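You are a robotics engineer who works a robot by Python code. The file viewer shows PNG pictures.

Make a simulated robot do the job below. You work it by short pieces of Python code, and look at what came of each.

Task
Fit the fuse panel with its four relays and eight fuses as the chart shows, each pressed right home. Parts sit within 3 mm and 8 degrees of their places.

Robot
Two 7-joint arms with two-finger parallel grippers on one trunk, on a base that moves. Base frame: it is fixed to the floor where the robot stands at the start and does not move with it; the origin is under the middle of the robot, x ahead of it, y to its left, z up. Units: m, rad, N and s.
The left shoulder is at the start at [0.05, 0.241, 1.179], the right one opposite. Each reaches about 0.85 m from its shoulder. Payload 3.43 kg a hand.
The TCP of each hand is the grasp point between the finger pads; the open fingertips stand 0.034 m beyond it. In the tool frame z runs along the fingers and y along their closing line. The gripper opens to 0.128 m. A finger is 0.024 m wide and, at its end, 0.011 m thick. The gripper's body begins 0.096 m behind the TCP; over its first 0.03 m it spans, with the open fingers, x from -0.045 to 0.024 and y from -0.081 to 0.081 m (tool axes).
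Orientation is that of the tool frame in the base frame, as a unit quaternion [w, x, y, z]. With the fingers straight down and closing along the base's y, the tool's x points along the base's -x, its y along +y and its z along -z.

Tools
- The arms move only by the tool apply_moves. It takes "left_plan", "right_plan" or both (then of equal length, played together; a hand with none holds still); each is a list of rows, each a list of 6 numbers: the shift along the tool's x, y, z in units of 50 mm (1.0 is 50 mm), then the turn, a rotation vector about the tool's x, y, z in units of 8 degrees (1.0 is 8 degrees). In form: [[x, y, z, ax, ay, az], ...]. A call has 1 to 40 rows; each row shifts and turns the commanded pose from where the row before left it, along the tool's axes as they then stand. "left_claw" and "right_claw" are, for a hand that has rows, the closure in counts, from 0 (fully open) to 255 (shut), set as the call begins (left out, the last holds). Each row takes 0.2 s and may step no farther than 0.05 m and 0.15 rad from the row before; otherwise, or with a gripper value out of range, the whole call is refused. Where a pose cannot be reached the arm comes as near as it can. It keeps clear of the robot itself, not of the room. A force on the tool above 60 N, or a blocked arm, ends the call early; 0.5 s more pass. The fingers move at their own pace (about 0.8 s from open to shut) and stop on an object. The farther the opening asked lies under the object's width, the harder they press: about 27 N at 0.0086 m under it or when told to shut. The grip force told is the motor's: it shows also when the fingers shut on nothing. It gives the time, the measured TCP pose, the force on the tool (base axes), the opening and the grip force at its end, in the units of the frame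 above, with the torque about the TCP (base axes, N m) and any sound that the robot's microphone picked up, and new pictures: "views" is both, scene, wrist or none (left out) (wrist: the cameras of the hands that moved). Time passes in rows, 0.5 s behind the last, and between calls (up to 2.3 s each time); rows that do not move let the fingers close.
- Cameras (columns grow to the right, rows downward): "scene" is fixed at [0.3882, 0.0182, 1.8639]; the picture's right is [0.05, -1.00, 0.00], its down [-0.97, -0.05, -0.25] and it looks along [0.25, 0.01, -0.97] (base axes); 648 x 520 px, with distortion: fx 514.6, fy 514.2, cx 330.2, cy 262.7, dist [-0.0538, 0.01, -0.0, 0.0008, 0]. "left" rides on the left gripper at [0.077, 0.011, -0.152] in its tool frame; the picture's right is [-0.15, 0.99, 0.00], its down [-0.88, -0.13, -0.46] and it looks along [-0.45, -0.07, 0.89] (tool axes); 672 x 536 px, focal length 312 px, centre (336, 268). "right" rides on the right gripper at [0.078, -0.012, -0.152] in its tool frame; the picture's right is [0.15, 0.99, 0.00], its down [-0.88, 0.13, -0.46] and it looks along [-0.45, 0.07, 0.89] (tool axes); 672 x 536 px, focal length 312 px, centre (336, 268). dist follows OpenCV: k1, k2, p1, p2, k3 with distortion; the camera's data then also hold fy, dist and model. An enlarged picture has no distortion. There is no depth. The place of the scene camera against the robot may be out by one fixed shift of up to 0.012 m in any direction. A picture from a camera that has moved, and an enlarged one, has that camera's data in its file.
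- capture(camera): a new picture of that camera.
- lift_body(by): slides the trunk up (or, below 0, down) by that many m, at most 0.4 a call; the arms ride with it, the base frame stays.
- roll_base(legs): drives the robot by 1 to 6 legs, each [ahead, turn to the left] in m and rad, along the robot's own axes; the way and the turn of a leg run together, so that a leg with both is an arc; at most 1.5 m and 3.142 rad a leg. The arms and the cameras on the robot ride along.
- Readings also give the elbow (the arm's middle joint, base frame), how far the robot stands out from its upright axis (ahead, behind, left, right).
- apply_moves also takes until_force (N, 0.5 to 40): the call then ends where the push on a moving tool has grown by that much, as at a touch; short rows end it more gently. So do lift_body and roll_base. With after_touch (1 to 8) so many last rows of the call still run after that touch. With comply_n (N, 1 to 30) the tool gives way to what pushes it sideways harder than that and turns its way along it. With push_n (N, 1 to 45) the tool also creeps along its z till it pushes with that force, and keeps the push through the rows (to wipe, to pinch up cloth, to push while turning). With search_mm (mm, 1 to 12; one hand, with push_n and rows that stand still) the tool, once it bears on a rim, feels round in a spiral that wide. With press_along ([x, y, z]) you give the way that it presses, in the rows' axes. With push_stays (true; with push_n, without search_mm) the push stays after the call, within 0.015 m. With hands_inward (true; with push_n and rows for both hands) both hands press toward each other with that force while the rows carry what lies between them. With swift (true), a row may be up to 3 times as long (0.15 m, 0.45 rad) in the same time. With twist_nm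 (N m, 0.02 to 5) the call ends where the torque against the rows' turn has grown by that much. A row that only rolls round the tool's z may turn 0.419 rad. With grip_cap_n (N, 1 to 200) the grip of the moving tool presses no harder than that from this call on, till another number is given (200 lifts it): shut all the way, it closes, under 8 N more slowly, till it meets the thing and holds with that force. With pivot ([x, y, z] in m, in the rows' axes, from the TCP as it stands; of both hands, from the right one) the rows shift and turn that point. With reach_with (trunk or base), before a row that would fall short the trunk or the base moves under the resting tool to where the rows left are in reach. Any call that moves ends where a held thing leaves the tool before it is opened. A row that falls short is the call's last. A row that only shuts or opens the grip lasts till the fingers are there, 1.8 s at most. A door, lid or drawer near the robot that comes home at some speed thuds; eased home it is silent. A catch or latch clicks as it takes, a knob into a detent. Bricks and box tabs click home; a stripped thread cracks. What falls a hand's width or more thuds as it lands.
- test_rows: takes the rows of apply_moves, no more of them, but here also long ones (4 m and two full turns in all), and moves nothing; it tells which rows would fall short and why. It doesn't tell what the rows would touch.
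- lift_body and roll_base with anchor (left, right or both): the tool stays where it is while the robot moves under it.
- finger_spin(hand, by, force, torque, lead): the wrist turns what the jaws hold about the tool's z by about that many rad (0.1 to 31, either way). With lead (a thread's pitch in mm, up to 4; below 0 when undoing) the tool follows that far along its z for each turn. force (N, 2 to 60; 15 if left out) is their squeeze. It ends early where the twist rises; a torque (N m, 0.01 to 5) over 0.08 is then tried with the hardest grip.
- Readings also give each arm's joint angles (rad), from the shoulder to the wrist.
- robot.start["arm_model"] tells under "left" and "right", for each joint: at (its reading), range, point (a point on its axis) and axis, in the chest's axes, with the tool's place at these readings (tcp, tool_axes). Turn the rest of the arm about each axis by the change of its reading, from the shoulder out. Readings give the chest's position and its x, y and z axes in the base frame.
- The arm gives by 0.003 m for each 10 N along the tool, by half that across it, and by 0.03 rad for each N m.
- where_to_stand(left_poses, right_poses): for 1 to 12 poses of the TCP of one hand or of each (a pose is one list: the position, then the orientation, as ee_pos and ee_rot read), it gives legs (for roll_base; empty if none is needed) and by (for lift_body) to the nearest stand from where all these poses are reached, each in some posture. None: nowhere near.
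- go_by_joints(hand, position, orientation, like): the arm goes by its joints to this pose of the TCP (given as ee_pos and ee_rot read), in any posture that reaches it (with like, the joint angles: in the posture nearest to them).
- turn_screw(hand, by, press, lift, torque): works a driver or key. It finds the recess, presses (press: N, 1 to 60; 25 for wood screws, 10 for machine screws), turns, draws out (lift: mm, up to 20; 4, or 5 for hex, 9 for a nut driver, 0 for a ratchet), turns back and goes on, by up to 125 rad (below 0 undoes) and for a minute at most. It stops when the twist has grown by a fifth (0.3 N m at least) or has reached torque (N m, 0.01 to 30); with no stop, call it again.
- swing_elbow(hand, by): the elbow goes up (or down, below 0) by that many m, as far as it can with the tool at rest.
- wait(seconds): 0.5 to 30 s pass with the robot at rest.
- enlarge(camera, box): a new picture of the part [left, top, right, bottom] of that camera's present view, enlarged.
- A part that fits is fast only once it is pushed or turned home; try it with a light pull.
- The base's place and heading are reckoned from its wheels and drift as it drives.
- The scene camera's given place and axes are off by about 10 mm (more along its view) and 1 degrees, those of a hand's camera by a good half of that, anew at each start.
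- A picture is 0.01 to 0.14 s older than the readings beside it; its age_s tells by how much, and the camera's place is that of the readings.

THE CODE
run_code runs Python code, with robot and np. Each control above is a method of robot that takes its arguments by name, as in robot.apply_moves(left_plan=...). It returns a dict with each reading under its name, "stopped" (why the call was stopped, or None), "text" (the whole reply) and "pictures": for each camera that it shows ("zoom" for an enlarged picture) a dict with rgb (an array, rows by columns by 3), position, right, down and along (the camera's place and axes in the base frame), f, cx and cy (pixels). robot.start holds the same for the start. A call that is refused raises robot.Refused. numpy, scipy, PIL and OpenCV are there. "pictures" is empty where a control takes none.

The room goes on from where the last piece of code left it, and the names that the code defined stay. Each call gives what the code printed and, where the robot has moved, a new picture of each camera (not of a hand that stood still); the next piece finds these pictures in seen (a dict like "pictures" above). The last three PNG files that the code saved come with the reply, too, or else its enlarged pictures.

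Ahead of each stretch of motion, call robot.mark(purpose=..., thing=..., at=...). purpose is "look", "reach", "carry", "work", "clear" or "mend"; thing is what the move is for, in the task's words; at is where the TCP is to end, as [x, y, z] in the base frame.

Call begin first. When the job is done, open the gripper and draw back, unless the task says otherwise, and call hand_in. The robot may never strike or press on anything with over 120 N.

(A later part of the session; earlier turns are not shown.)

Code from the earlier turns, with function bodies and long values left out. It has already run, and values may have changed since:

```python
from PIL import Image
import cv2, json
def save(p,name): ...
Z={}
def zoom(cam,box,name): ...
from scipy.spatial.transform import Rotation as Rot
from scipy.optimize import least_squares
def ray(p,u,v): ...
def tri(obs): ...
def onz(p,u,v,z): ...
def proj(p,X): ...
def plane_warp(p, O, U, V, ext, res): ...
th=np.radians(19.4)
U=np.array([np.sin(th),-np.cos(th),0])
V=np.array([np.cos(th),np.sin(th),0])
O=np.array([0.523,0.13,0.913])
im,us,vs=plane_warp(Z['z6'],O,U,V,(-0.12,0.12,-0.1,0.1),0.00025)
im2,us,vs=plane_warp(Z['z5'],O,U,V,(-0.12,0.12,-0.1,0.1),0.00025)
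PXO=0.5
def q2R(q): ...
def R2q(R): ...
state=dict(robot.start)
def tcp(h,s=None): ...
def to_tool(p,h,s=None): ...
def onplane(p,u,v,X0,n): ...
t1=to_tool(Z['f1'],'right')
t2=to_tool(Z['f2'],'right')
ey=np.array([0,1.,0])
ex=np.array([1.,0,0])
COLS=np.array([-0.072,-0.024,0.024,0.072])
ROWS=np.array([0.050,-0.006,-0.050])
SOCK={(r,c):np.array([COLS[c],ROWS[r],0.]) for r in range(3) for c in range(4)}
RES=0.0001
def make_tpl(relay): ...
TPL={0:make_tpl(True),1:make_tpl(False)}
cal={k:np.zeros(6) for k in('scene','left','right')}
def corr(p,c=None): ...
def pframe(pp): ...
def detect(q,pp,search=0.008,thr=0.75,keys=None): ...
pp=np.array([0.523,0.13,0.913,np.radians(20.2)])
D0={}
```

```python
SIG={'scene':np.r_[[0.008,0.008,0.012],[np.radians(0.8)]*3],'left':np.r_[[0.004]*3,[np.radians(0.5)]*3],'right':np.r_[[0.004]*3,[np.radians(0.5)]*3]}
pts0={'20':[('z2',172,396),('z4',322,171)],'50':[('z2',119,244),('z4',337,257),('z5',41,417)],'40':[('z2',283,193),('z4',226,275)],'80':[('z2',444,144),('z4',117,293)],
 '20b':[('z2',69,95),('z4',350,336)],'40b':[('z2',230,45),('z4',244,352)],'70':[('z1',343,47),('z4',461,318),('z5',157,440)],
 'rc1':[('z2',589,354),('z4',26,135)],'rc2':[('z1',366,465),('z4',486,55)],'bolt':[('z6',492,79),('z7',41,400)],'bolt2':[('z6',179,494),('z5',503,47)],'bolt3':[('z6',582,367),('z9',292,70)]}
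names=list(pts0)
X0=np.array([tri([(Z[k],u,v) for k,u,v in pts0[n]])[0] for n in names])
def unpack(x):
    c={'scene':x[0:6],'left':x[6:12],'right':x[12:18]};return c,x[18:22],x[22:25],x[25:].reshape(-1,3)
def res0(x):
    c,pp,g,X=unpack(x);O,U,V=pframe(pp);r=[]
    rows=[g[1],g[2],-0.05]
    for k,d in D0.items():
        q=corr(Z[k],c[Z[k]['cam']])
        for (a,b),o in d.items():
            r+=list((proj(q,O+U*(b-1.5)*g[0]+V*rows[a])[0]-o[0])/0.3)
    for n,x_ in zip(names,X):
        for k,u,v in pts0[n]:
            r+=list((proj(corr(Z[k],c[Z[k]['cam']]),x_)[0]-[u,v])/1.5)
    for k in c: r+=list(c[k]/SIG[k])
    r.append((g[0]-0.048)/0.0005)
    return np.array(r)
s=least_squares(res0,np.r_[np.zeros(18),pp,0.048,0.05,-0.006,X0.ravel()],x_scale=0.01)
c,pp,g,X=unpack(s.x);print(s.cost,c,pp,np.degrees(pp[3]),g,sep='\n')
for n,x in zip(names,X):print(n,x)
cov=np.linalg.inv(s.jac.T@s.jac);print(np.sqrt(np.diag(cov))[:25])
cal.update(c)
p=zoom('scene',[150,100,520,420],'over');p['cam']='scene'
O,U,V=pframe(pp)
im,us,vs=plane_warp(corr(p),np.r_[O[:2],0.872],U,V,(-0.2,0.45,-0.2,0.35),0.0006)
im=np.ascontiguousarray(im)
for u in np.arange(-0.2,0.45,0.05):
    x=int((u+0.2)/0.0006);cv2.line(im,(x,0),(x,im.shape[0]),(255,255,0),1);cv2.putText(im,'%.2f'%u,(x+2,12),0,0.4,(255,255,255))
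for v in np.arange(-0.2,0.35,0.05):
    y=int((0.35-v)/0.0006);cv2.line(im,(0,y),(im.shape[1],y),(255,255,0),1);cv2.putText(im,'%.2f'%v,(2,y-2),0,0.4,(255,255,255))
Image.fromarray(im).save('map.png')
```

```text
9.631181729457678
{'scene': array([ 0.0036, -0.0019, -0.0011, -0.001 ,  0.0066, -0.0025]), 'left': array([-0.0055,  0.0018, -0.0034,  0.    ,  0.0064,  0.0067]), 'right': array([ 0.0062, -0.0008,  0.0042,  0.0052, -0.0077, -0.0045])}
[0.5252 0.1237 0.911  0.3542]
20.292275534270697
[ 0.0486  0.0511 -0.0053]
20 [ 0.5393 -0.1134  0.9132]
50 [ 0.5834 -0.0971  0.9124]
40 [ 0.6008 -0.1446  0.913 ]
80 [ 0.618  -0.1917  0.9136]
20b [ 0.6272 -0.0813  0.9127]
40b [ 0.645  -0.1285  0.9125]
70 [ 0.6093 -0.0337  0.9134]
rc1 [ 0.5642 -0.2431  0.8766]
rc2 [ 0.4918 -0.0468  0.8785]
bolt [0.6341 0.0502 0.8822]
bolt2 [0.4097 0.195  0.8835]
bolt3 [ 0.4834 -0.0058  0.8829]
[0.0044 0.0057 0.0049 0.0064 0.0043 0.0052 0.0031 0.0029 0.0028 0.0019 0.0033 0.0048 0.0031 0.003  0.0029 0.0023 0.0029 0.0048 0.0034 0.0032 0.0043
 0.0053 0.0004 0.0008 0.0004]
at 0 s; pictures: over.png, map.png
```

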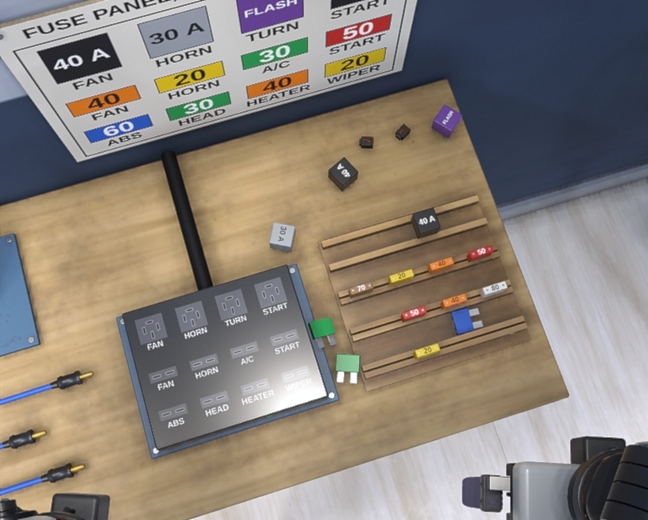

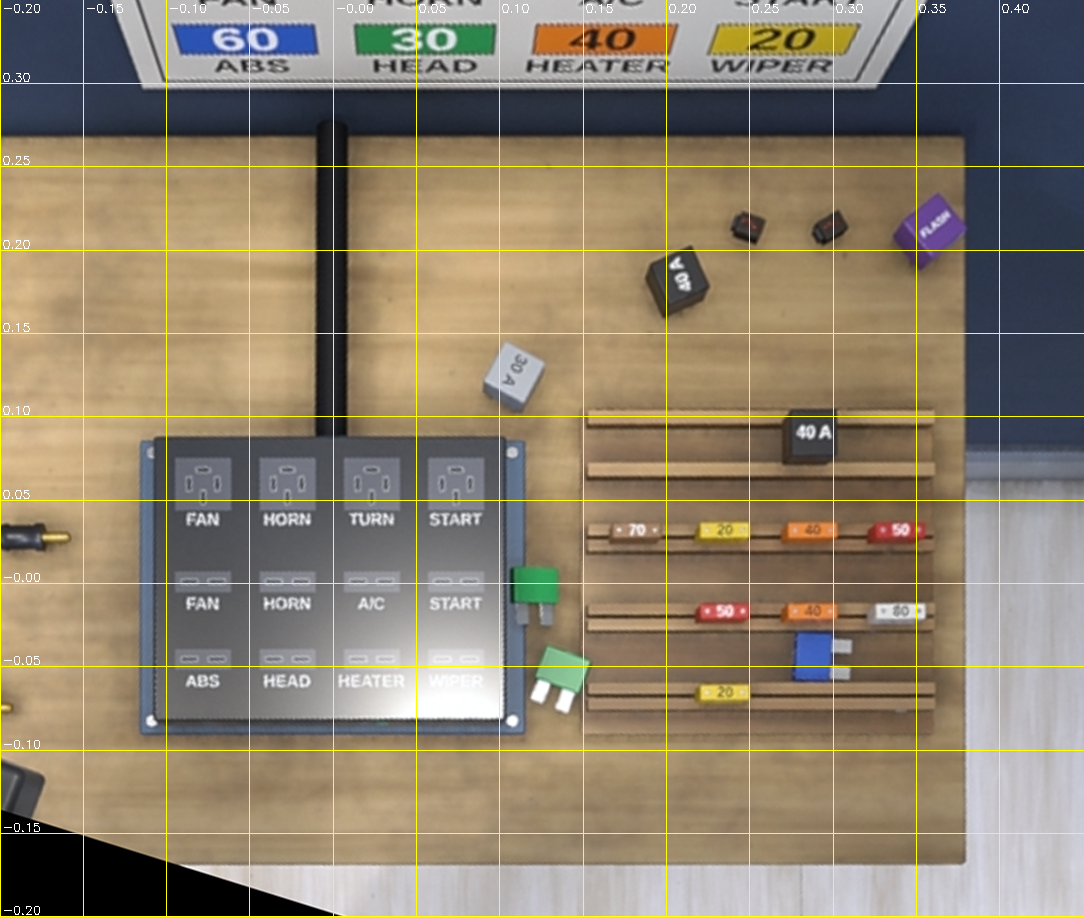

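```python
from scipy.spatial.transform import Slerp
from scipy.interpolate import CubicSpline, PchipInterpolator
def poses_to_rows(P0,R0,poses):
    rows=[];P,R=P0,R0
    for Pn,Rn in poses:
        rows.append(list(np.r_[R.T@(Pn-P)/0.05,Rot.from_matrix(R.T@Rn).as_rotvec()/np.radians(8)]));P,R=Pn,Rn
    return [[float(a) for a in r] for r in rows]
def frame(z,y):
    z=np.array(z,float);z/=np.linalg.norm(z);y=np.array(y,float);y-=z*(y@z);y/=np.linalg.norm(y)
    return np.stack([np.cross(y,z),y,z],1)
TIP=0.034
def Rz(a): return Rot.from_rotvec([0,0,a]).as_matrix()
# emulate future stand: robot frame coordinates from (u,v,z)
ub,vb=-0.04,-0.378
fut=lambda u,v,z:np.array([v-vb,-(u-ub),z])
def test(h,seq,**kw):
    P,R=tcp(h);r=robot.test_rows(**{h+'_plan':poses_to_rows(P,R,seq)},**kw);return r['text']
Rn=frame([0,0,-1],[0,1,0])
up=np.array([0,0,1.])
print(test('right',[(fut(0.225,-0.07,0.93),Rn),(fut(0.073,-0.05,0.95),Rn),(fut(0.28,0.083,0.93),Rn),(fut(-0.073,0.051,0.98),Rn)]))
s2=np.sqrt(.5)
H=fut(0.05,-0.02,1.0)
RA=frame([0,1,-1],[0,1,1]);RB=frame([0,-1,-1],[1,0,0])
d=RB[:,2]
PA=H+d*0.017-RA[:,2]*(TIP-0.0035);PB=H+d*(0.015-TIP)
Pl,Rl=tcp('left');Pr,Rr=tcp('right')
r=robot.test_rows(left_plan=poses_to_rows(Pl,Rl,[(PB-d*0.08,RB),(PB-0.03*d,RB),(PB,RB)]),right_plan=poses_to_rows(Pr,Rr,[(PA,RA),(PA,RA),(PA,RA)]),left_claw=200,right_claw=190)
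print(r)
```

```text
every row is in reach
{'stopped': None, 'text': 'every row is in reach', 'every row is in reach': '', 'pictures': {}}
at 0 s; pictures: scene
```

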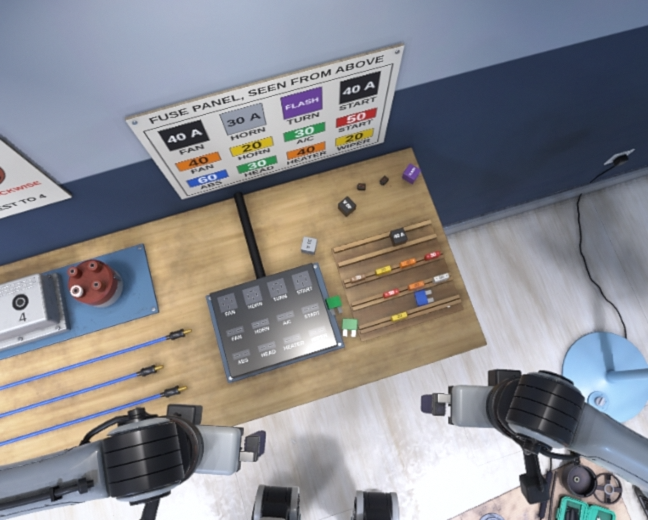

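```python
for extra in (0.01,0.03,0.06,0.1,0.14):
    r=robot.test_rows(left_plan=poses_to_rows(Pl,Rl,[(PB-d*0.08,RB),(PB-0.03*d,RB),(PB+RA[:,2]*-extra+d*extra*0.5,RB)]),right_plan=poses_to_rows(Pr,Rr,[(PA,RA),(PA,RA),(PA,RA)]),left_claw=200,right_claw=190)
    print(extra,r['text'])
RB2=frame([0,-1,-1],[-1,0,0])
r=robot.test_rows(left_plan=poses_to_rows(Pl,Rl,[(PB-d*0.08,RB2),(PB-0.03*d,RB2),(PB,RB2),(fut(-0.024,-0.05,0.98),Rn)]),right_plan=poses_to_rows(Pr,Rr,[(PA,RA)]*2+[(PA,RA),(PA+[0,-0.1,0.05],RA)]))
print(r['text'])
for a in (-137,-47,43,133):
    for tilt in (0,15,-15):
        R=Rz(np.radians(a))@Rn@Rot.from_rotvec([0,np.radians(tilt),0]).as_matrix()
        if R[0,2]<-0.01: continue
        print(a,tilt,R[:,2],test('right',[(fut(0.345,0.2,1.0),R),(fut(0.345,0.205,0.93),R)]))
for a in (-90,90):
    R=Rz(np.radians(a))@Rn
    print(a,test('right',[(fut(0.225,-0.07,1.0),R),(fut(0.225,-0.07,0.93),R),(fut(0.073,-0.05,0.95),R),(fut(-0.073,-0.006,0.95),R),(fut(0.13,-0.05,0.91),R)]))
# hand outline from the scene picture
hp=corr(Z['hand_r']);P,R=tcp('right')
for uv,z in [((115,97),1.222),((115,212),1.222),((130,97),1.28),((140,218),1.28),((235,50),1.31),((335,50),1.31),((33,130),1.2),((335,372),1.29),((425,450),1.29),((365,460),1.29),((395,52),1.36),((525,130),1.38)]:
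    print(uv,R.T@(onz(hp,*uv,z)-P))
```

```text
0.01 every row is in reach
0.03 every row is in reach
0.06 every row is in reach
0.1 every row is in reach
0.14 every row is in reach
every row is in reach
-137 0 [ 0.  0. -1.] every row is in reach
-137 15 [ 0.1893  0.1765 -0.9659] every row is in reach
-47 0 [ 0.  0. -1.] every row is in reach
-47 -15 [ 0.1765 -0.1893 -0.9659] every row is in reach
43 0 [ 0.  0. -1.] right hand would fall short: row 1, 2 (row 1: joint 7 at its end (1 is at the shoulder); short by 0.103 m and 0.279 rad; another posture of the arm reaches the last pose; with reach_with the robot looks for a place from which the rows are in reach)
43 -15 [ 0.1893  0.1765 -0.9659] right hand would fall short: row 1, 2 (row 1: joint 7 at its end (1 is at the shoulder); short by 0.102 m and 0.279 rad; another posture of the arm reaches the last pose; with reach_with the robot looks for a place from which the rows are in reach)
133 0 [ 0.  0. -1.] right hand would fall short: row 1, 2 (row 1: joint 6, 7 at its end (1 is at the shoulder); short by 0.193 m and 1.553 rad; another posture of the arm reaches the last pose; with reach_with the robot looks for a place from which the rows are in reach)
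133 15 [ 0.1765 -0.1893 -0.9659] right hand would fall short: row 1, 2 (row 1: joint 6, 7 at its end (1 is at the shoulder); short by 0.19 m and 1.536 rad; another posture of the arm reaches the last pose; with reach_with the robot looks for a place from which the rows are in reach)
-90 every row is in reach
90 right hand would fall short: row 1, 2, 3, 4, 5 (row 1: joint 6, 7 at its end (1 is at the shoulder); short by 0.047 m and 0.471 rad; another posture of the arm reaches the last pose; with reach_with the robot looks for a place from which the rows are in reach)
(115, 97) [-0.0158  0.0668 -0.102 ]
(115, 212) [ 0.0293  0.0671 -0.102 ]
(130, 97) [-0.0145  0.0745 -0.16  ]
(140, 218) [ 0.0284  0.0712 -0.16  ]
(235, 50) [-0.0319  0.0441 -0.19  ]
(335, 50) [-0.0337  0.0084 -0.1899]
(33, 130) [-0.001   0.0964 -0.0801]
(335, 372) [ 0.0761  0.0056 -0.1699]
(425, 450) [ 0.0998 -0.0246 -0.1699]
(365, 460) [ 0.1041 -0.0036 -0.1699]
(395, 52) [-0.0309  0.0074 -0.2399]
(525, 130) [-0.0081 -0.0233 -0.2599]
at 0 s; pictures: scene
```

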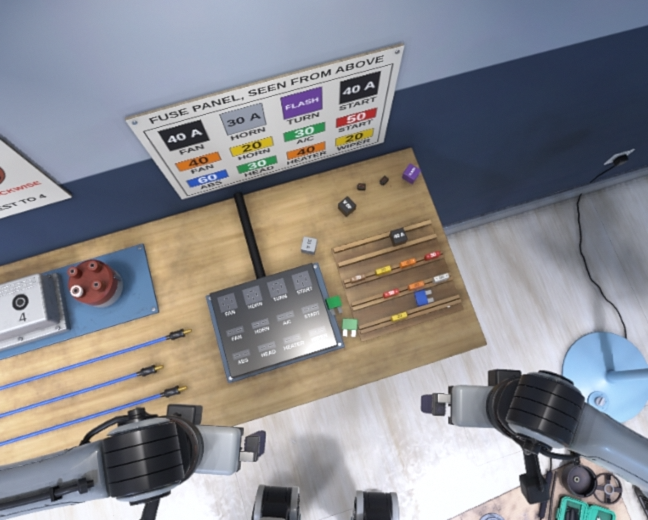

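```python
def upd(r):
    global state
    state={**state,**{k:v for k,v in r.items() if k!='pictures'}};return r
def W_(u,v,z,p=None):
    O,U,V=pframe(pp if p is None else p);X=O+u*U+v*V;X[2]=z;return X
pp_start=pp.copy()
robot.mark(purpose='reach',thing='fuse panel and its parts',at=[float(a) for a in W_(0.225,-0.07,1.12)])
r=upd(robot.roll_base(legs=[[0.16,0.354]]))
print(r['text'])
print({a:b for a,b in r['pictures']['scene'].items() if a!='rgb'})
```

```text
time: 1.8
left_ee_pos: [0.4105, 0.3028, 1.1667]
left_ee_rot: [0.0, -0.174, 0.985, -0.001]
left_contact_force: [0.3, 0.8, 0.7]
left_moment: [-0.01, 0.03, 0.0]
left_opening: 0.128
left_gripper_force: 0.1
left_joint angles: [2.269, 0.78, -1.602, 1.988, 2.22, -1.777, 1.272]
left_elbow: [0.2228, 0.5234, 1.3279]
right_ee_pos: [0.594, -0.026, 1.1191]
right_ee_rot: [0.0, -0.173, 0.985, 0.001]
right_contact_force: [-0.9, 0.3, 1.1]
right_moment: [0.01, 0.01, 0.02]
right_opening: 0.1277
right_gripper_force: 0.0
right_joint angles: [1.799, 0.796, -1.257, 1.899, -1.243, 1.96, -1.948]
right_elbow: [0.5661, -0.2997, 1.2367]
trunk travel left (down, up): [-0.35, 0.051]
robot x, y, heading: [0.1582, 0.0283, 0.351]
stands out: [0.437, 0.28, 0.504, 0.516]
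chest position: [0.1564, 0.0286, 1.1772]
chest axes: [[0.9402, 0.3407, -0.0004], [-0.3407, 0.9402, -0.0002], [0.0004, 0.0003, 1.0]]
{'position': array([0.3882, 0.0182, 1.8639]), 'right': array([ 0.0513, -0.9987,  0.    ]), 'down': array([-0.9669, -0.0496, -0.2504]), 'along': array([ 0.2501,  0.0128, -0.9681]), 'f': 514.6, 'cx': 330.2, 'cy': 262.7, 'fy': 514.2, 'dist': array([-0.0538,  0.01  , -0.    ,  0.0008,  0.    ]), 'model': 'radial', 'age_s': 0.048}
at 2 s; pictures: scene, right, left
```

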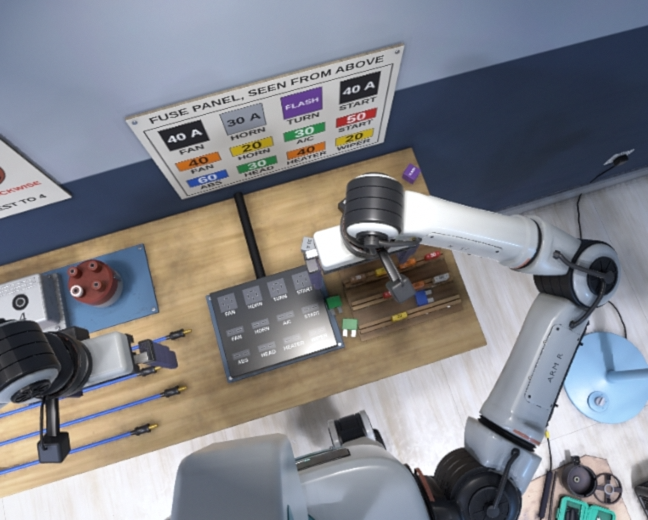

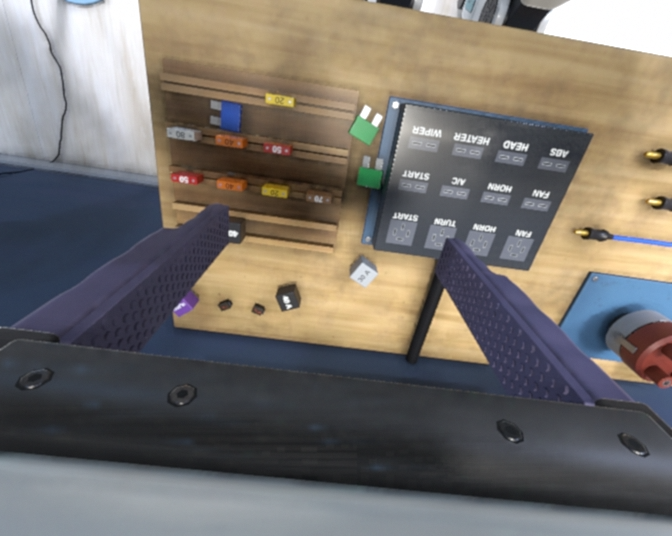

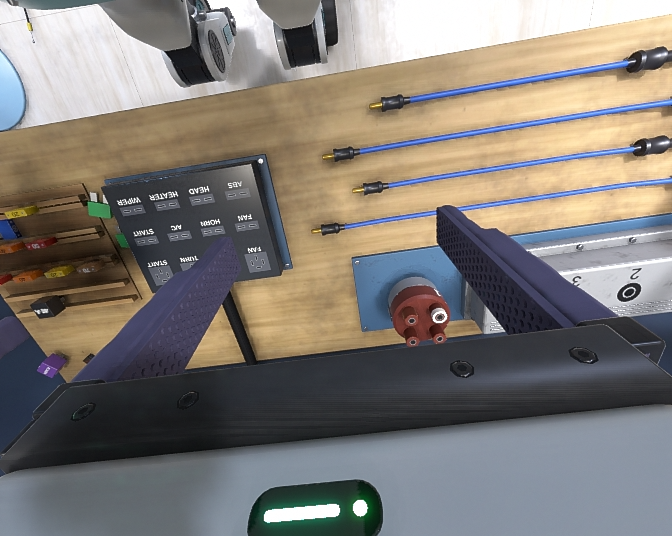

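```python
EPOCH=1
def zoom(cam,box,name,show=True):
    r=robot.enlarge(camera=cam,box=[float(b) for b in box]); p=r['pictures']['zoom']; p['cam']=cam; p['epoch']=EPOCH
    if cam!='scene': p['tcp']=tcp(cam); p['open']=state[cam+'_opening']
    Z[name]=p
    if show: save(p,name+'.png')
    return p
for k in Z: Z[k].setdefault('epoch',0)
for k in ['z1','z2','z3','z6','blue0','green0','over','hand_r','chart','panel','parts']: Z[k]['cam']='scene'
r=robot.capture(camera='right');print({k:v for k,v in r.items() if k!='pictures'})
zoom('right',[390,110,590,275],'r1p')
zoom('right',[160,70,370,240],'r1r')
zoom('right',[320,95,430,195],'r1g')
zoom('left',[100,165,290,290],'l1p',False)
zoom('right',[160,230,390,340],'r1s',False)
zoom('left',[0,180,150,330],'l1r',False)
print(Z['r1p']['position'],Z['r1p']['along'],seen['right']['position'])
```

```text
{'stopped': None, 'text': 'taken', 'taken': ''}
[ 0.5244 -0.063   1.2739] [ 0.4002  0.2163 -0.8906] [ 0.5244 -0.063   1.2739]
at 2 s; pictures: r1p.png, r1r.png, r1g.png
```

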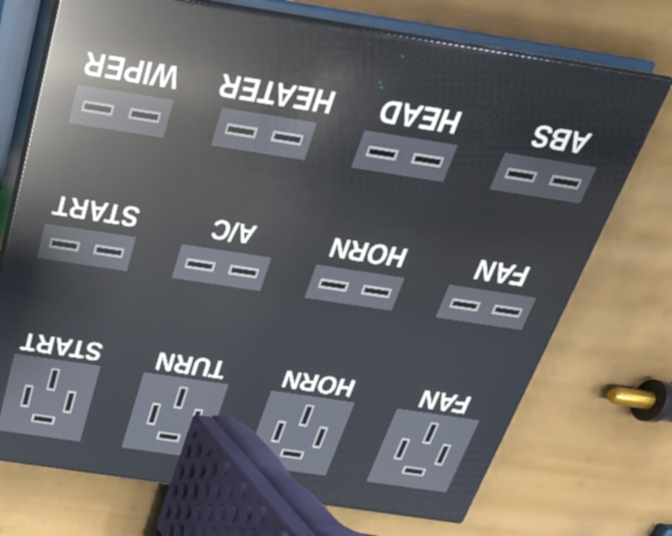

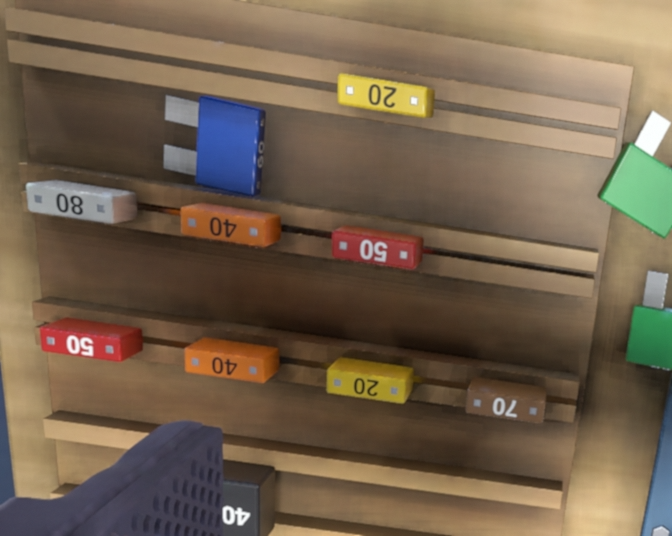

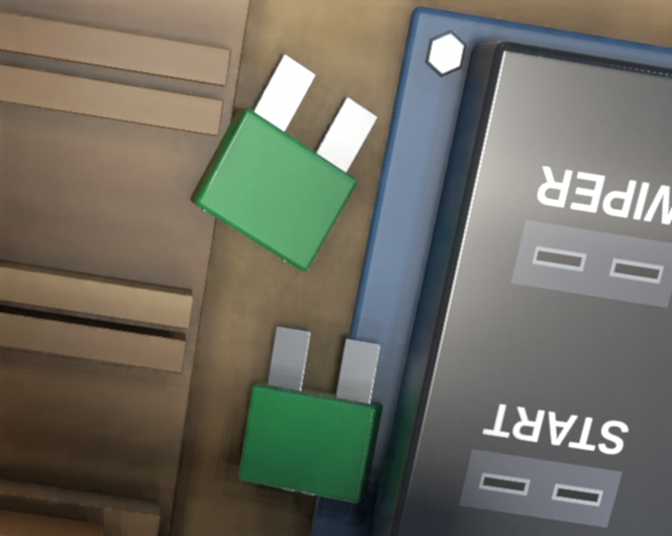

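```python
OBS={}   # picname -> {key:(uv,sigma)}
for k,d in D0.items(): OBS[k]={('S',)+a:(o[0],0.3) for a,o in d.items()}
PT={}
for n in ['rc1','rc2','bolt','bolt2','bolt3']:
    PT[n]=X[names.index(n)].copy()
    for k,u,v in pts0[n]: OBS.setdefault(k,{})[n]=(np.array([u,v],float),1.5)
PT.pop('bolt');[OBS[k].pop('bolt',None) for k in OBS]
GEO=np.array([0.0486,0.0511,-0.0053]); E0=np.zeros(4); NOI={}
def grp(name):
    p=Z[name];return (p['cam'],)+tuple(np.round(p['position'],4))
def cpic(name,c=None,e0=None,noi=None):
    p=Z[name] if isinstance(name,str) else name
    c=(cal if c is None else c)[p['cam']]; e0=E0 if e0 is None else e0
    if p['cam']!='scene' and isinstance(name,str):
        n=(NOI if noi is None else noi).get(grp(name))
        if n is not None: c=c+n
    q=corr(p,c)
    if p['cam']!='scene' and p['epoch']==0:
        R=Rz(e0[3]);q['position']=R@q['position']+e0[:3]
        for k in('right','down','along'):q[k]=R@q[k]
    return q
def setgeo():
    for (r,c) in SOCK: SOCK[(r,c)]=np.array([(c-1.5)*GEO[0],[GEO[1],GEO[2],-0.05][r],0])
setgeo()
def add_sock(name,search=0.005,thr=0.72,keys=None):
    d=detect(cpic(name),pp,search=search,thr=thr,keys=keys)
    for a,o in d.items(): OBS.setdefault(name,{})[('S',)+a]=(o[0],0.3)
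    print(name,[(a,round(o[1],2),round(o[2]*1e3,1),round(o[3]*1e3,1)) for a,o in d.items()])
FING={}  # picname -> list of (sx,sy,u,v)
FG=np.array([0.0,0.012,0.034,0.0,0.0,0.012,0.034,0.0]) # per hand: xc, half width, ztip, pad offset
NS=np.r_[[0.0003]*3,[0.0008]*3]
def BA(verbose=True):
    global pp,GEO,E0,NOI,FG
    pn=[n for n in PT if any(n in o for o in OBS.values())]
    gs=sorted({grp(k) for k in OBS if Z[k]['cam']!='scene' and OBS[k]})
    def un(x):
        c={'scene':x[0:6],'left':x[6:12],'right':x[12:18]}
        i=37+3*len(pn)
        return c,x[18:22],x[22:25],x[25:29],x[29:37],dict(zip(pn,x[37:i].reshape(-1,3))),dict(zip(gs,x[i:].reshape(-1,6)))
    def res(x,det=False):
        c,p_,g,e0,fg,X,noi=un(x);O,U,V=pframe(p_);r=[];rows=[g[1],g[2],-0.05];out={}
        for k,d in OBS.items():
            if not d: continue
            q=cpic(k,c,e0,noi)
            Xs=[O+U*(n[2]-1.5)*g[0]+V*rows[n[1]] if isinstance(n,tuple) else X[n] for n in d]
            e=proj(q,np.array(Xs))-np.array([o[0] for o in d.values()])
            out[k]=e;r.append((e/np.array([o[1] for o in d.values()])[:,None]).ravel())
        for k,l in FING.items():
            p=Z[k];q=corr(p,c[p['cam']]);P,R=toolpose(p);f=fg[0:4] if p['cam']=='right' else fg[4:8]
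            e=np.array([proj(q,P+R@[f[0]+sx*f[1],sy*(p['open']/2+f[3]),f[2]])[0]-[u,v] for sx,sy,u,v in l]);out['F'+k]=e;r.append(e.ravel()/2.5)
        for k in c: r.append(c[k]/SIG[k])
        r.append([(g[0]-0.048)/0.001]);r.append(e0/np.array([0.004,0.004,0.001,0.01]))
        r.append((fg-np.tile([0,0.012,0.034,0],2))/np.tile([0.001,0.001,0.001,0.004],2));r.append((fg[:4]-fg[4:])/0.0002)
        for n in noi.values(): r.append(n/NS)
        return out if det else np.concatenate(r)
    x0=np.r_[cal['scene'],cal['left'],cal['right'],pp,GEO,E0,FG,np.array([PT[n] for n in pn]).ravel(),np.array([NOI.get(g,np.zeros(6)) for g in gs]).ravel()]
    s=least_squares(res,x0,x_scale=0.01,loss='soft_l1',f_scale=2,max_nfev=30)
    c,pp,GEO,E0,FG,X,NOI=un(s.x);cal.update(c);PT.update(X);setgeo()
    sd=np.sqrt(np.diag(np.linalg.inv(s.jac.T@s.jac)))
    print('cost',round(s.cost,1),'n',len(s.fun),'pp',pp,np.degrees(pp[3]).round(2),'sd',sd[18:22],'geo',GEO*1e3,'E0',E0)
    print('right',cal['right'],sd[12:18]);print('left',cal['left'],sd[6:12]);print('FG',FG)
    if verbose:
        print({k:round(float(np.sqrt((e**2).mean())),2) for k,e in res(s.x,True).items()})
        print('noise max',{g[0]+str(i):(np.abs(n[:3]).max()*1e3).round(2) for i,(g,n) in enumerate(NOI.items())})
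def toolpose(p): return p['tcp']
def UV(X):
    O,U,V=pframe(pp);X=np.array(X);return np.array([(X-O)@U,(X-O)@V,X[2]])
RACK={'y1':'20','r1':'50','o1':'40','y2':'20b','o2':'40b'}
O,U,V=pframe(pp)
for n,m in RACK.items():
    c_=X[names.index(m)];PT[n+'a']=c_-0.0103*U;PT[n+'b']=c_+0.0103*U
def testpts(name,fs,search=0.004,show=None):
    q=cpic(name);O,U,V=pframe(pp);out=[];ims=[]
    for n in fs:
        C=(PT[n+'a']+PT[n+'b'])/2;c=proj(q,C)[0]
        if not(0<c[0]<q['rgb'].shape[1] and 0<c[1]<q['rgb'].shape[0]):continue
        hu,hv=0.0135,0.0032
        im,us,vs=plane_warp(q,C,U,V,(-hu-search,hu+search-1e-9,-hv-search+1e-9,hv+search),RES)
        f=im.astype(np.float32);sat=(f.max(2)-f.min(2))/(f.max(2)+1)
        uu,vv=np.meshgrid(np.arange(-hu,hu-1e-9,RES)+RES/2,np.arange(hv,-hv+1e-9,-RES)-RES/2)
        t=np.ones(uu.shape,np.float32);t[(abs(abs(uu)-0.0103)<0.0012)&(abs(vv)<0.0012)]=0
        m=cv2.matchTemplate(sat,cv2.GaussianBlur(t,(0,0),2),cv2.TM_CCOEFF_NORMED,mask=(abs(uu)>0.007).astype(np.float32))
        m=np.nan_to_num(m);i,j=np.unravel_index(m.argmax(),m.shape);du,dv=j*RES-search,search-i*RES
        if m[i,j]<0.6: out.append((n,'miss',round(float(m[i,j]),2)));continue
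        uu,vv=np.meshgrid(us,vs);ds=[]
        for s_,e in((-1,'a'),(1,'b')):
            cu,cv=du+s_*0.0103,dv
            for it in range(3):
                w=(abs(uu-cu)<0.0022)&(abs(vv-cv)<0.0022);hi,lo=np.percentile(sat[w],90),np.percentile(sat[w],5)
                ww=w*np.clip(((hi-sat)/(hi-lo)-0.3)/0.4,0,1);cu,cv=(ww*uu).sum()/ww.sum(),(ww*vv).sum()/ww.sum()
            OBS.setdefault(name,{})[n+e]=(proj(q,C+cu*U+cv*V)[0],0.5);ds.append((cu,cv))
            cv2.circle(im,(int((cu-us[0])/RES),int((vs[0]-cv)/RES)),3,(0,255,0),-1)
        ds=np.array(ds);out.append((n,round(float(m[i,j]),2),(ds.mean(0)*1e3).round(2),round(np.linalg.norm(ds[1]-ds[0])*1e3,2),np.degrees(np.arctan2(*(ds[1]-ds[0])[::-1])).round(1)));ims.append(im)
    print(name,out);return ims
add_sock('r1p',0.012);add_sock('l1p',0.012);add_sock('r1g',0.012)
BA()
ims=[]
for k in ['z2','z4','r1r','l1r']: ims+=testpts(k,RACK,0.005)
BA()
for n in PT: print(n,UV(PT[n]))
while len(ims)%3: ims.append(ims[0]*0)
Image.fromarray(np.vstack([np.hstack(ims[i:i+3]) for i in range(0,len(ims),3)])).save('a.png')
```

```text
r1p [((0, 0), 0.87, np.float64(0.7), np.float64(5.2)), ((0, 1), 0.78, np.float64(0.9), np.float64(4.9)), ((1, 0), 0.87, np.float64(0.4), np.float64(5.0)), ((1, 1), 0.87, np.float64(0.6), np.float64(4.8)), ((1, 2), 0.88, np.float64(0.8), np.float64(4.6)), ((1, 3), 0.82, np.float64(0.9), np.float64(4.4)), ((2, 0), 0.88, np.float64(0.2), np.float64(4.8)), ((2, 1), 0.88, np.float64(0.4), np.float64(4.6)), ((2, 2), 0.89, np.float64(0.6), np.float64(4.4)), ((2, 3), 0.77, np.float64(0.8), np.float64(4.2))]
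l1p [((0, 0), 0.91, np.float64(1.8), np.float64(6.7)), ((0, 3), 0.84, np.float64(2.2), np.float64(5.8)), ((1, 0), 0.91, np.float64(1.5), np.float64(6.5)), ((1, 1), 0.91, np.float64(1.6), np.float64(6.1)), ((1, 2), 0.91, np.float64(1.7), np.float64(5.8)), ((1, 3), 0.87, np.float64(1.8), np.float64(5.5)), ((2, 0), 0.87, np.float64(1.1), np.float64(6.3)), ((2, 1), 0.92, np.float64(1.3), np.float64(6.0)), ((2, 2), 0.91, np.float64(1.4), np.float64(5.7)), ((2, 3), 0.91, np.float64(1.5), np.float64(5.4))]
r1g [((1, 3), 0.87, np.float64(0.9), np.float64(4.4))]
cost 9.7 n 191 pp [0.5308 0.1252 0.9063 0.3492] 20.01 sd [0.0031 0.0031 0.0057 0.0055] geo [49.2382 52.4829 -4.6763] E0 [ 0.0022  0.0016  0.001  -0.0055]
right [ 0.0048 -0.001   0.0052  0.0046 -0.0082 -0.0043] [0.004  0.0029 0.0035 0.0015 0.0029 0.0049]
left [-0.0025  0.0008 -0.0037  0.0005  0.0072  0.0059] [0.0034 0.0029 0.0034 0.0014 0.0029 0.0049]
FG [-0.     0.012  0.034 -0.    -0.     0.012  0.034 -0.   ]
{'z6': 0.38, 'z5': 0.06, 'z7': 0.05, 'z10': 0.05, 'z2': 0.29, 'z4': 0.35, 'z1': 0.13, 'z9': 0.57, 'r1p': 0.07, 'l1p': 0.05, 'r1g': 0.06}
noise max {'left0': np.float64(0.13), 'left1': np.float64(0.13), 'right2': np.float64(0.09), 'right3': np.float64(0.11)}
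z2 [('y1', 0.98, array([2.57, 3.53]), np.float64(20.61), np.float64(-0.0)), ('r1', 0.99, array([2.96, 3.84]), np.float64(20.61), np.float64(-0.0)), ('o1', 0.99, array([3.24, 3.61]), np.float64(20.6), np.float64(-0.0)), ('y2', 0.98, array([2.71, 4.35]), np.float64(20.6), np.float64(-0.0)), ('o2', 0.99, array([3.35, 3.84]), np.float64(20.62), np.float64(-0.0))]
z4 [('y1', 0.94, array([3.41, 1.51]), np.float64(20.48), np.float64(-0.1)), ('r1', 0.93, array([3.59, 1.95]), np.float64(20.47), np.float64(-0.0)), ('o1', 0.93, array([3.71, 1.32]), np.float64(20.5), np.float64(0.2)), ('y2', 0.9, array([3.39, 1.87]), np.float64(20.49), np.float64(-0.2)), ('o2', 0.92, array([3.74, 1.54]), np.float64(20.51), np.float64(0.1))]
r1r [('y1', 0.96, array([2.81, 3.93]), np.float64(20.49), np.float64(-0.0)), ('r1', 0.97, array([3.16, 3.92]), np.float64(20.52), np.float64(0.0)), ('o1', 0.97, array([3.18, 3.72]), np.float64(20.52), np.float64(0.1)), ('y2', 0.96, array([2.95, 4.17]), np.float64(20.49), np.float64(0.1)), ('o2', 0.97, array([3.31, 3.66]), np.float64(20.51), np.float64(-0.2))]
l1r [('y1', 0.95, array([-0.64,  3.3 ]), np.float64(20.47), np.float64(-0.0)), ('r1', 0.97, array([0.48, 3.44]), np.float64(20.52), np.float64(-0.0)), ('o1', 'miss', 0.29), ('y2', 0.94, array([-0.05,  3.68]), np.float64(20.59), np.float64(0.0)), ('o2', 0.96, array([0.54, 3.2 ]), np.float64(20.55), np.float64(-0.0))]
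cost 10.4 n 267 pp [0.5308 0.1252 0.9064 0.3492] 20.01 sd [0.0031 0.0031 0.0056 0.0054] geo [49.2295 52.4676 -4.6865] E0 [ 0.0022  0.0017  0.0011 -0.0056]
right [ 0.0048 -0.0012  0.0052  0.0042 -0.0081 -0.0042] [0.0039 0.0029 0.0035 0.0013 0.0027 0.0049]
left [-0.0026  0.0007 -0.0038  0.0005  0.0074  0.0057] [0.0034 0.0029 0.0033 0.0013 0.0028 0.0049]
FG [ 0.     0.012  0.034 -0.     0.     0.012  0.034 -0.   ]
{'z6': 0.36, 'z5': 0.06, 'z7': 0.06, 'z10': 0.06, 'z2': 0.13, 'z4': 0.19, 'z1': 0.15, 'z9': 0.54, 'r1p': 0.07, 'l1p': 0.04, 'r1g': 0.1, 'r1r': 0.05, 'l1r': 0.04}
noise max {'left0': np.float64(0.14), 'left1': np.float64(0.13), 'right2': np.float64(0.11), 'right3': np.float64(0.14)}
rc1 [ 0.3623 -0.0911  0.8711]
rc2 [ 0.1503 -0.091   0.8732]
bolt2 [-0.1083 -0.084   0.8782]
bolt3 [ 0.1084 -0.0846  0.878 ]
y1a [ 0.2201 -0.0697  0.9096]
y1b [ 0.2408 -0.0697  0.9096]
r1a [ 0.2201 -0.0224  0.9096]
r1b [ 0.2407 -0.0224  0.9096]
o1a [ 0.2713 -0.0224  0.9096]
o1b [ 0.292  -0.0224  0.9096]
y2a [0.2201 0.0248 0.9096]
y2b [0.2408 0.0248 0.9096]
o2a [0.2713 0.0249 0.9095]
o2b [0.292  0.0248 0.9096]
at 2 s; pictures: a.png
```

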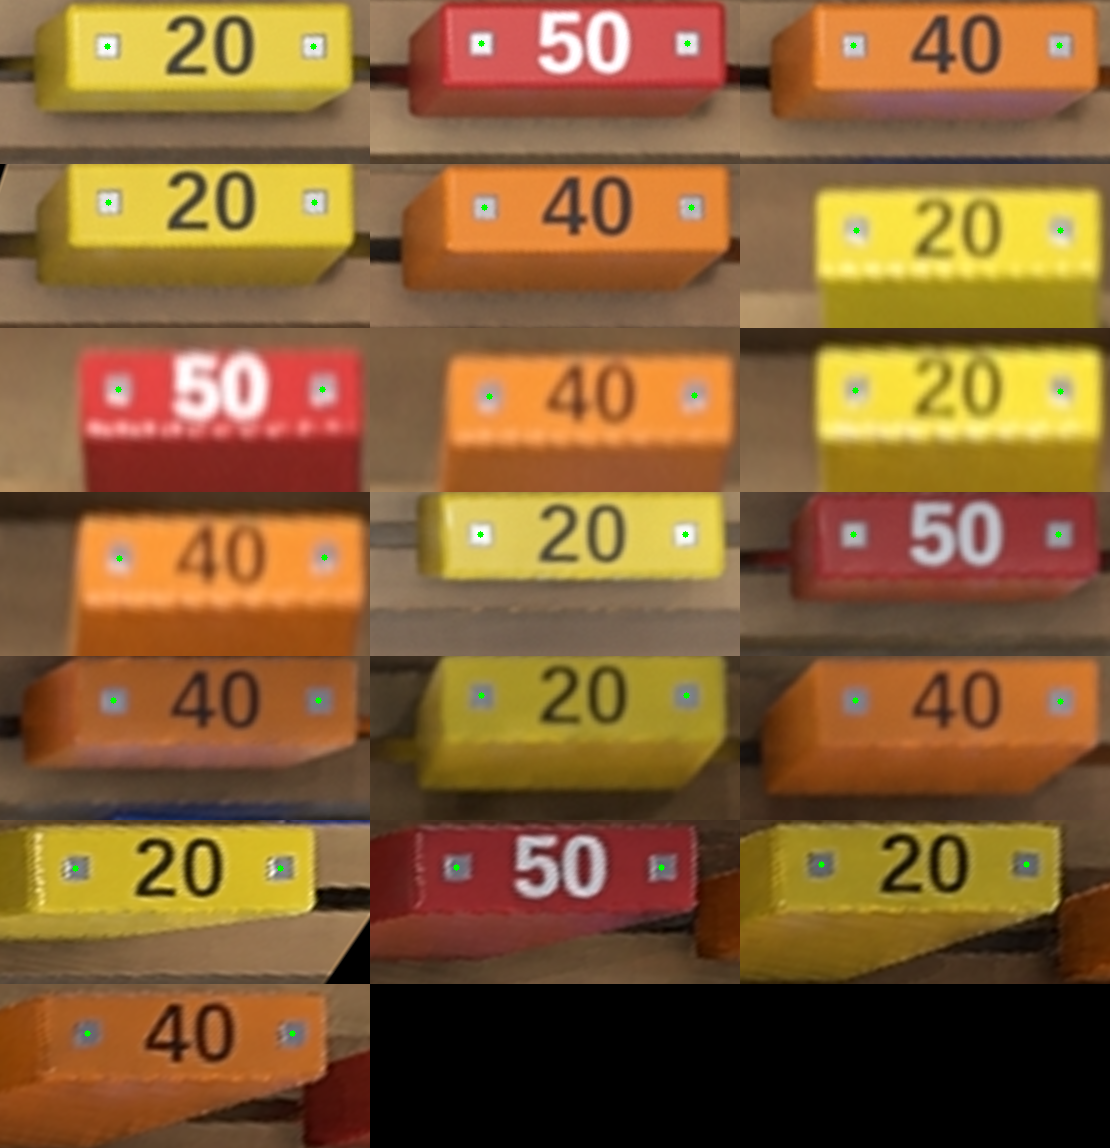

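```python
zoom('left',[170,220,270,300],'f5');zoom('left',[410,185,510,265],'f6')
for k in('f3','f4'): Z[k]['cam']='right';Z[k]['tcp']=tcp('right',robot.start);Z[k]['open']=0.1277
print(Z['f3']['f'],Z['f3']['cx'],Z['f3']['cy'],Z['f4']['cx'],Z['f4']['cy'])
def crop(name,u,v,h=40,s=5):
    im=Z[name]['rgb'];im=np.pad(im,((h,h),(h,h),(0,0)));c=im[v:v+2*h,u:u+2*h]
    c=np.clip(255*(c/255.)**0.6,0,255).astype(np.uint8)
    c=cv2.resize(c,None,fx=s,fy=s,interpolation=cv2.INTER_CUBIC);cv2.drawMarker(c,(h*s,h*s),(255,0,0),0,12,1);return c
Image.fromarray(np.vstack([np.hstack([crop('f3',396,140),crop('f3',398,392)]),np.hstack([crop('f4',246,118),crop('f4',168,346)])])).save('a.png')
```

```text
2093.6 1113.2 556.1 -494.8 321.6
at 2 s; pictures: f5.png, f6.png, a.png
```

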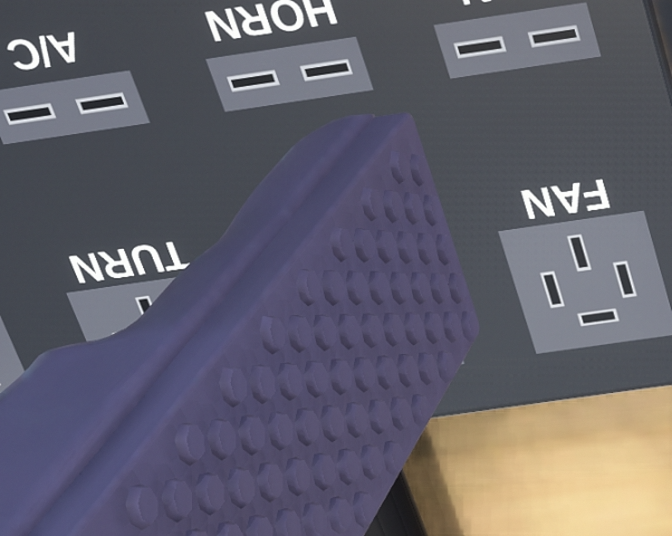

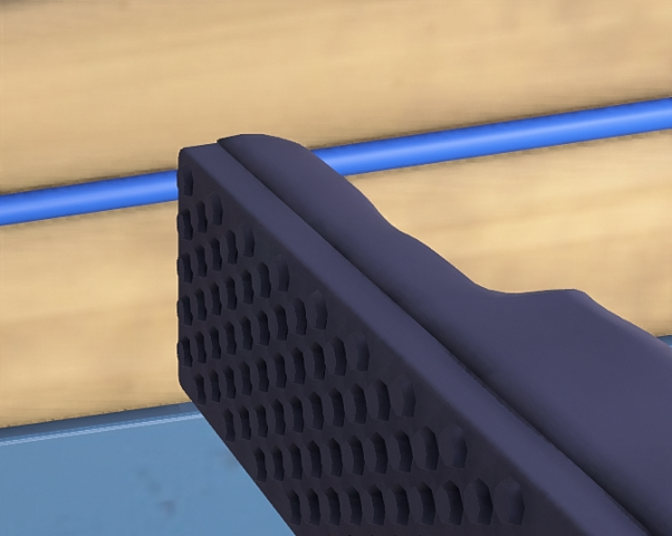

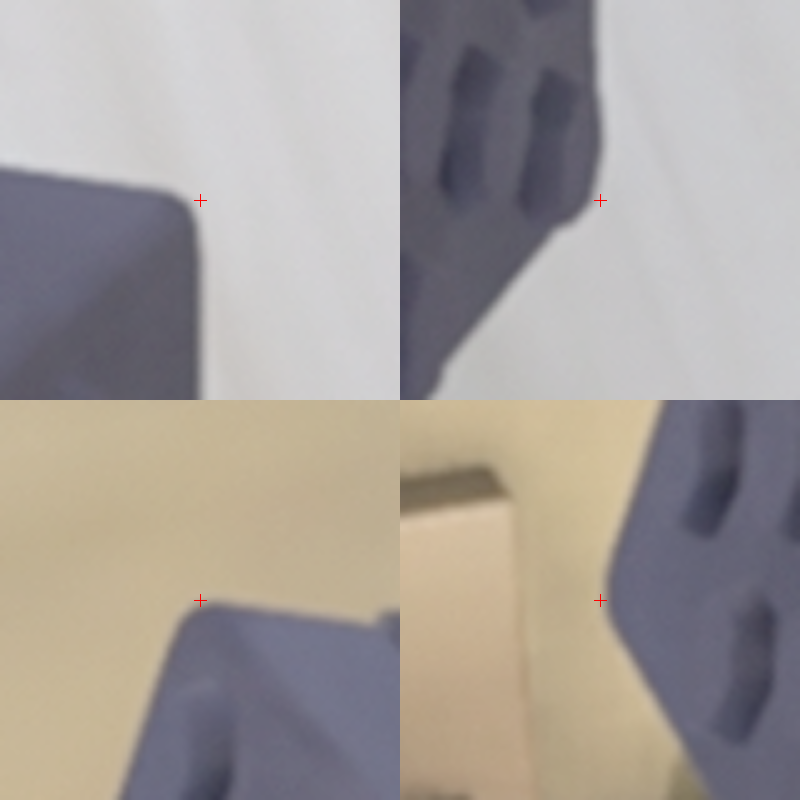

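```python
for h,a,b in(('right','f3','r1p'),('left','z5','l1p')):
    for nm,s_ in((a,robot.start),(b,state)):
        t=to_tool(Z[nm],h,s_);print(h,t['position'],t['right'],t['down'],t['along'])
FING={'f3':[(1,-1,396,139),(-1,-1,397,391)],'f4':[(1,1,244,118),(-1,1,168,345)],'f5':[(1,-1,412,113),(-1,-1,481,340)],'f6':[(1,1,179,149),(-1,1,179,387)]}
import inspect
PITCH=(0.050,0.0001)
def BA(verbose=True):
    global pp,GEO,E0,NOI,FG,SD
    pn=[n for n in PT if any(n in o for o in OBS.values())]
    gs=sorted({grp(k) for k in OBS if Z[k]['cam']!='scene' and OBS[k]})
    def un(x):
        c={'scene':x[0:6],'left':x[6:12],'right':x[12:18]}
        i=37+3*len(pn)
        return c,x[18:22],x[22:25],x[25:29],x[29:37],dict(zip(pn,x[37:i].reshape(-1,3))),dict(zip(gs,x[i:].reshape(-1,6)))
    def res(x,det=False):
        c,p_,g,e0,fg,X,noi=un(x);O,U,V=pframe(p_);r=[];rows=[g[1],g[2],-0.05];out={}
        for k,d in OBS.items():
            if not d: continue
            q=cpic(k,c,e0,noi)
            Xs=[O+U*(n[2]-1.5)*g[0]+V*rows[n[1]] if isinstance(n,tuple) else X[n] for n in d]
            e=proj(q,np.array(Xs))-np.array([o[0] for o in d.values()])
            out[k]=e;r.append((e/np.array([o[1] for o in d.values()])[:,None]).ravel())
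        for k,l in FING.items():
            p=Z[k];q=corr(p,c[p['cam']]);P,R=toolpose(p);f=fg[0:4] if p['cam']=='right' else fg[4:8]
            e=np.array([proj(q,P+R@[f[0]+sx*f[1],sy*(p['open']/2+f[3]),f[2]])[0]-[u,v] for sx,sy,u,v in l]);out['F'+k]=e;r.append(e.ravel()/2.5)
        for k in c: r.append(c[k]/SIG[k])
        r.append([(g[0]-PITCH[0])/PITCH[1]]);r.append(e0/np.array([0.004,0.004,0.001,0.01]))
        r.append((fg-np.tile([0,0.012,0.034,0],2))/np.tile([0.001,0.001,0.001,0.004],2));r.append((fg[:4]-fg[4:])/0.0002)
        for n in noi.values(): r.append(n/NS)
        return out if det else np.concatenate(r)
    x0=np.r_[cal['scene'],cal['left'],cal['right'],pp,GEO,E0,FG,np.array([PT[n] for n in pn]).ravel(),np.array([NOI.get(g,np.zeros(6)) for g in gs]).ravel()]
    s=least_squares(res,x0,x_scale=0.01,loss='soft_l1',f_scale=2,max_nfev=25)
    c,pp,GEO,E0,FG,X,NOI=un(s.x);cal.update(c);PT.update(X);setgeo()
    SD=sd=np.sqrt(np.diag(np.linalg.inv(s.jac.T@s.jac)))
    print('cost',round(s.cost,1),'n',len(s.fun),'pp',pp,np.degrees(pp[3]).round(2),'sd',sd[18:22],'geo',GEO*1e3,'E0',E0)
    print('right',cal['right'],sd[12:18]);print('left',cal['left'],sd[6:12]);print('FG',FG)
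    if verbose:
        print({k:round(float(np.sqrt((e**2).mean())),2) for k,e in res(s.x,True).items()})
        print('noise max',{g[0]+str(i):float((np.abs(n[:3]).max()*1e3).round(2)) for i,(g,n) in enumerate(NOI.items())})
BA()
for n in PT: print(n,UV(PT[n]))
```

```text
right [ 0.0769 -0.0108 -0.1527] [ 0.1451  0.9894 -0.0027] [-0.8806  0.1279 -0.4564] [-0.4512  0.0686  0.8899]
right [ 0.078  -0.0108 -0.1548] [0.1452 0.9894 0.0009] [-0.8814  0.1297 -0.4543] [-0.4496  0.0652  0.8909]
left [ 0.0781  0.0111 -0.1512] [-0.1441  0.9895  0.0023] [-0.8812 -0.1273 -0.4554] [-0.4503 -0.0677  0.8902]
left [ 0.078   0.0101 -0.153 ] [-0.1479  0.989   0.0001] [-0.8803 -0.1315 -0.4557] [-0.4508 -0.0675  0.8901]
cost 14.8 n 283 pp [0.536  0.1261 0.8976 0.3506] 20.09 sd [0.0012 0.0005 0.0026 0.0012] geo [50.0906 54.2637 -3.8912] E0 [-0.0001  0.0008  0.001  -0.0057]
right [ 0.0001  0.0015  0.0094  0.004  -0.0076 -0.0055] [0.0003 0.0008 0.0029 0.0013 0.0011 0.001 ]
left [ 0.0006  0.0028 -0.0011  0.0007  0.0081  0.0045] [0.0003 0.0008 0.0029 0.0013 0.0013 0.0011]
FG [0.0002 0.012  0.034  0.0018 0.0002 0.0121 0.034  0.0018]
{'z6': 0.37, 'z5': 0.06, 'z7': 0.06, 'z10': 0.06, 'z2': 0.13, 'z4': 0.19, 'z1': 0.15, 'z9': 0.55, 'r1p': 0.07, 'l1p': 0.04, 'r1g': 0.09, 'r1r': 0.05, 'l1r': 0.04, 'Ff3': 0.58, 'Ff4': 1.34, 'Ff5': 2.44, 'Ff6': 0.84}
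noise max {'left0': 0.11, 'left1': 0.15, 'right2': 0.11, 'right3': 0.13}
rc1 [ 0.3687 -0.0918  0.8616]
rc2 [ 0.1529 -0.0916  0.8637]
bolt2 [-0.1102 -0.0845  0.8688]
bolt3 [ 0.1103 -0.0852  0.8686]
y1a [ 0.2239 -0.0701  0.9008]
y1b [ 0.245  -0.0701  0.9008]
r1a [ 0.2239 -0.0219  0.9008]
r1b [ 0.245  -0.0219  0.9008]
o1a [ 0.276  -0.0219  0.9008]
o1b [ 0.2971 -0.0219  0.9009]
y2a [0.2239 0.0262 0.9008]
y2b [0.245  0.0261 0.9008]
o2a [0.276  0.0262 0.9007]
o2b [0.2971 0.0262 0.9008]
at 2 s; pictures: none, as the robot has not moved
```

```python
r=upd(robot.wait(seconds=0.5));print(r['text'])
for h in('right','left'):
    p=robot.capture(camera=h)['pictures'][h]
    t=to_tool(p,h);print(h,p['position'],t['position'],t['right'],t['down'],t['along'])
print(Z['r1p']['position'],Z['l1p']['position'],seen['left']['position'])
```

```text
time: 2.3
left_ee_pos: [0.4105, 0.3027, 1.1669]
left_ee_rot: [0.0, -0.174, 0.985, -0.001]
left_contact_force: [0.2, 0.5, -0.2]
left_mean force: [0.43, -0.14, 0.25]
left_moment: [0.01, 0.01, -0.03]
left_opening: 0.128
left_gripper_force: 0.0
left_joint angles: [2.269, 0.78, -1.602, 1.988, 2.22, -1.777, 1.272]
left_elbow: [0.2228, 0.5234, 1.3279]
right_ee_pos: [0.5943, -0.026, 1.1193]
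right_ee_rot: [0.0, -0.173, 0.985, 0.001]
right_contact_force: [1.0, 0.6, -0.8]
right_mean force: [-0.44, 0.19, 0.25]
right_moment: [0.01, 0.0, 0.01]
right_opening: 0.1277
right_gripper_force: 0.1
right_joint angles: [1.799, 0.796, -1.257, 1.897, -1.243, 1.96, -1.948]
right_elbow: [0.5661, -0.2997, 1.2367]
trunk travel left (down, up): [-0.35, 0.051]
robot x, y, heading: [0.1587, 0.0284, 0.351]
stands out: [0.437, 0.28, 0.504, 0.517]
chest position: [0.1566, 0.0284, 1.1772]
chest axes: [[0.94, 0.341, 0.0], [-0.341, 0.94, 0.0], [0.0, 0.0, 1.0]]
right [ 0.5247 -0.0631  1.274 ] [ 0.078  -0.0109 -0.1547] [0.1453 0.9894 0.0004] [-0.8813  0.1297 -0.4544] [-0.4497  0.0657  0.8908]
left [0.3337 0.2857 1.3198] [ 0.078   0.01   -0.1529] [-0.1476  0.9891 -0.0002] [-0.8801 -0.1314 -0.4561] [-0.4512 -0.0672  0.8899]
[ 0.5244 -0.063   1.2739] [0.3337 0.2859 1.3197] [0.3337 0.2859 1.3197]
at 2 s; pictures: scene
```

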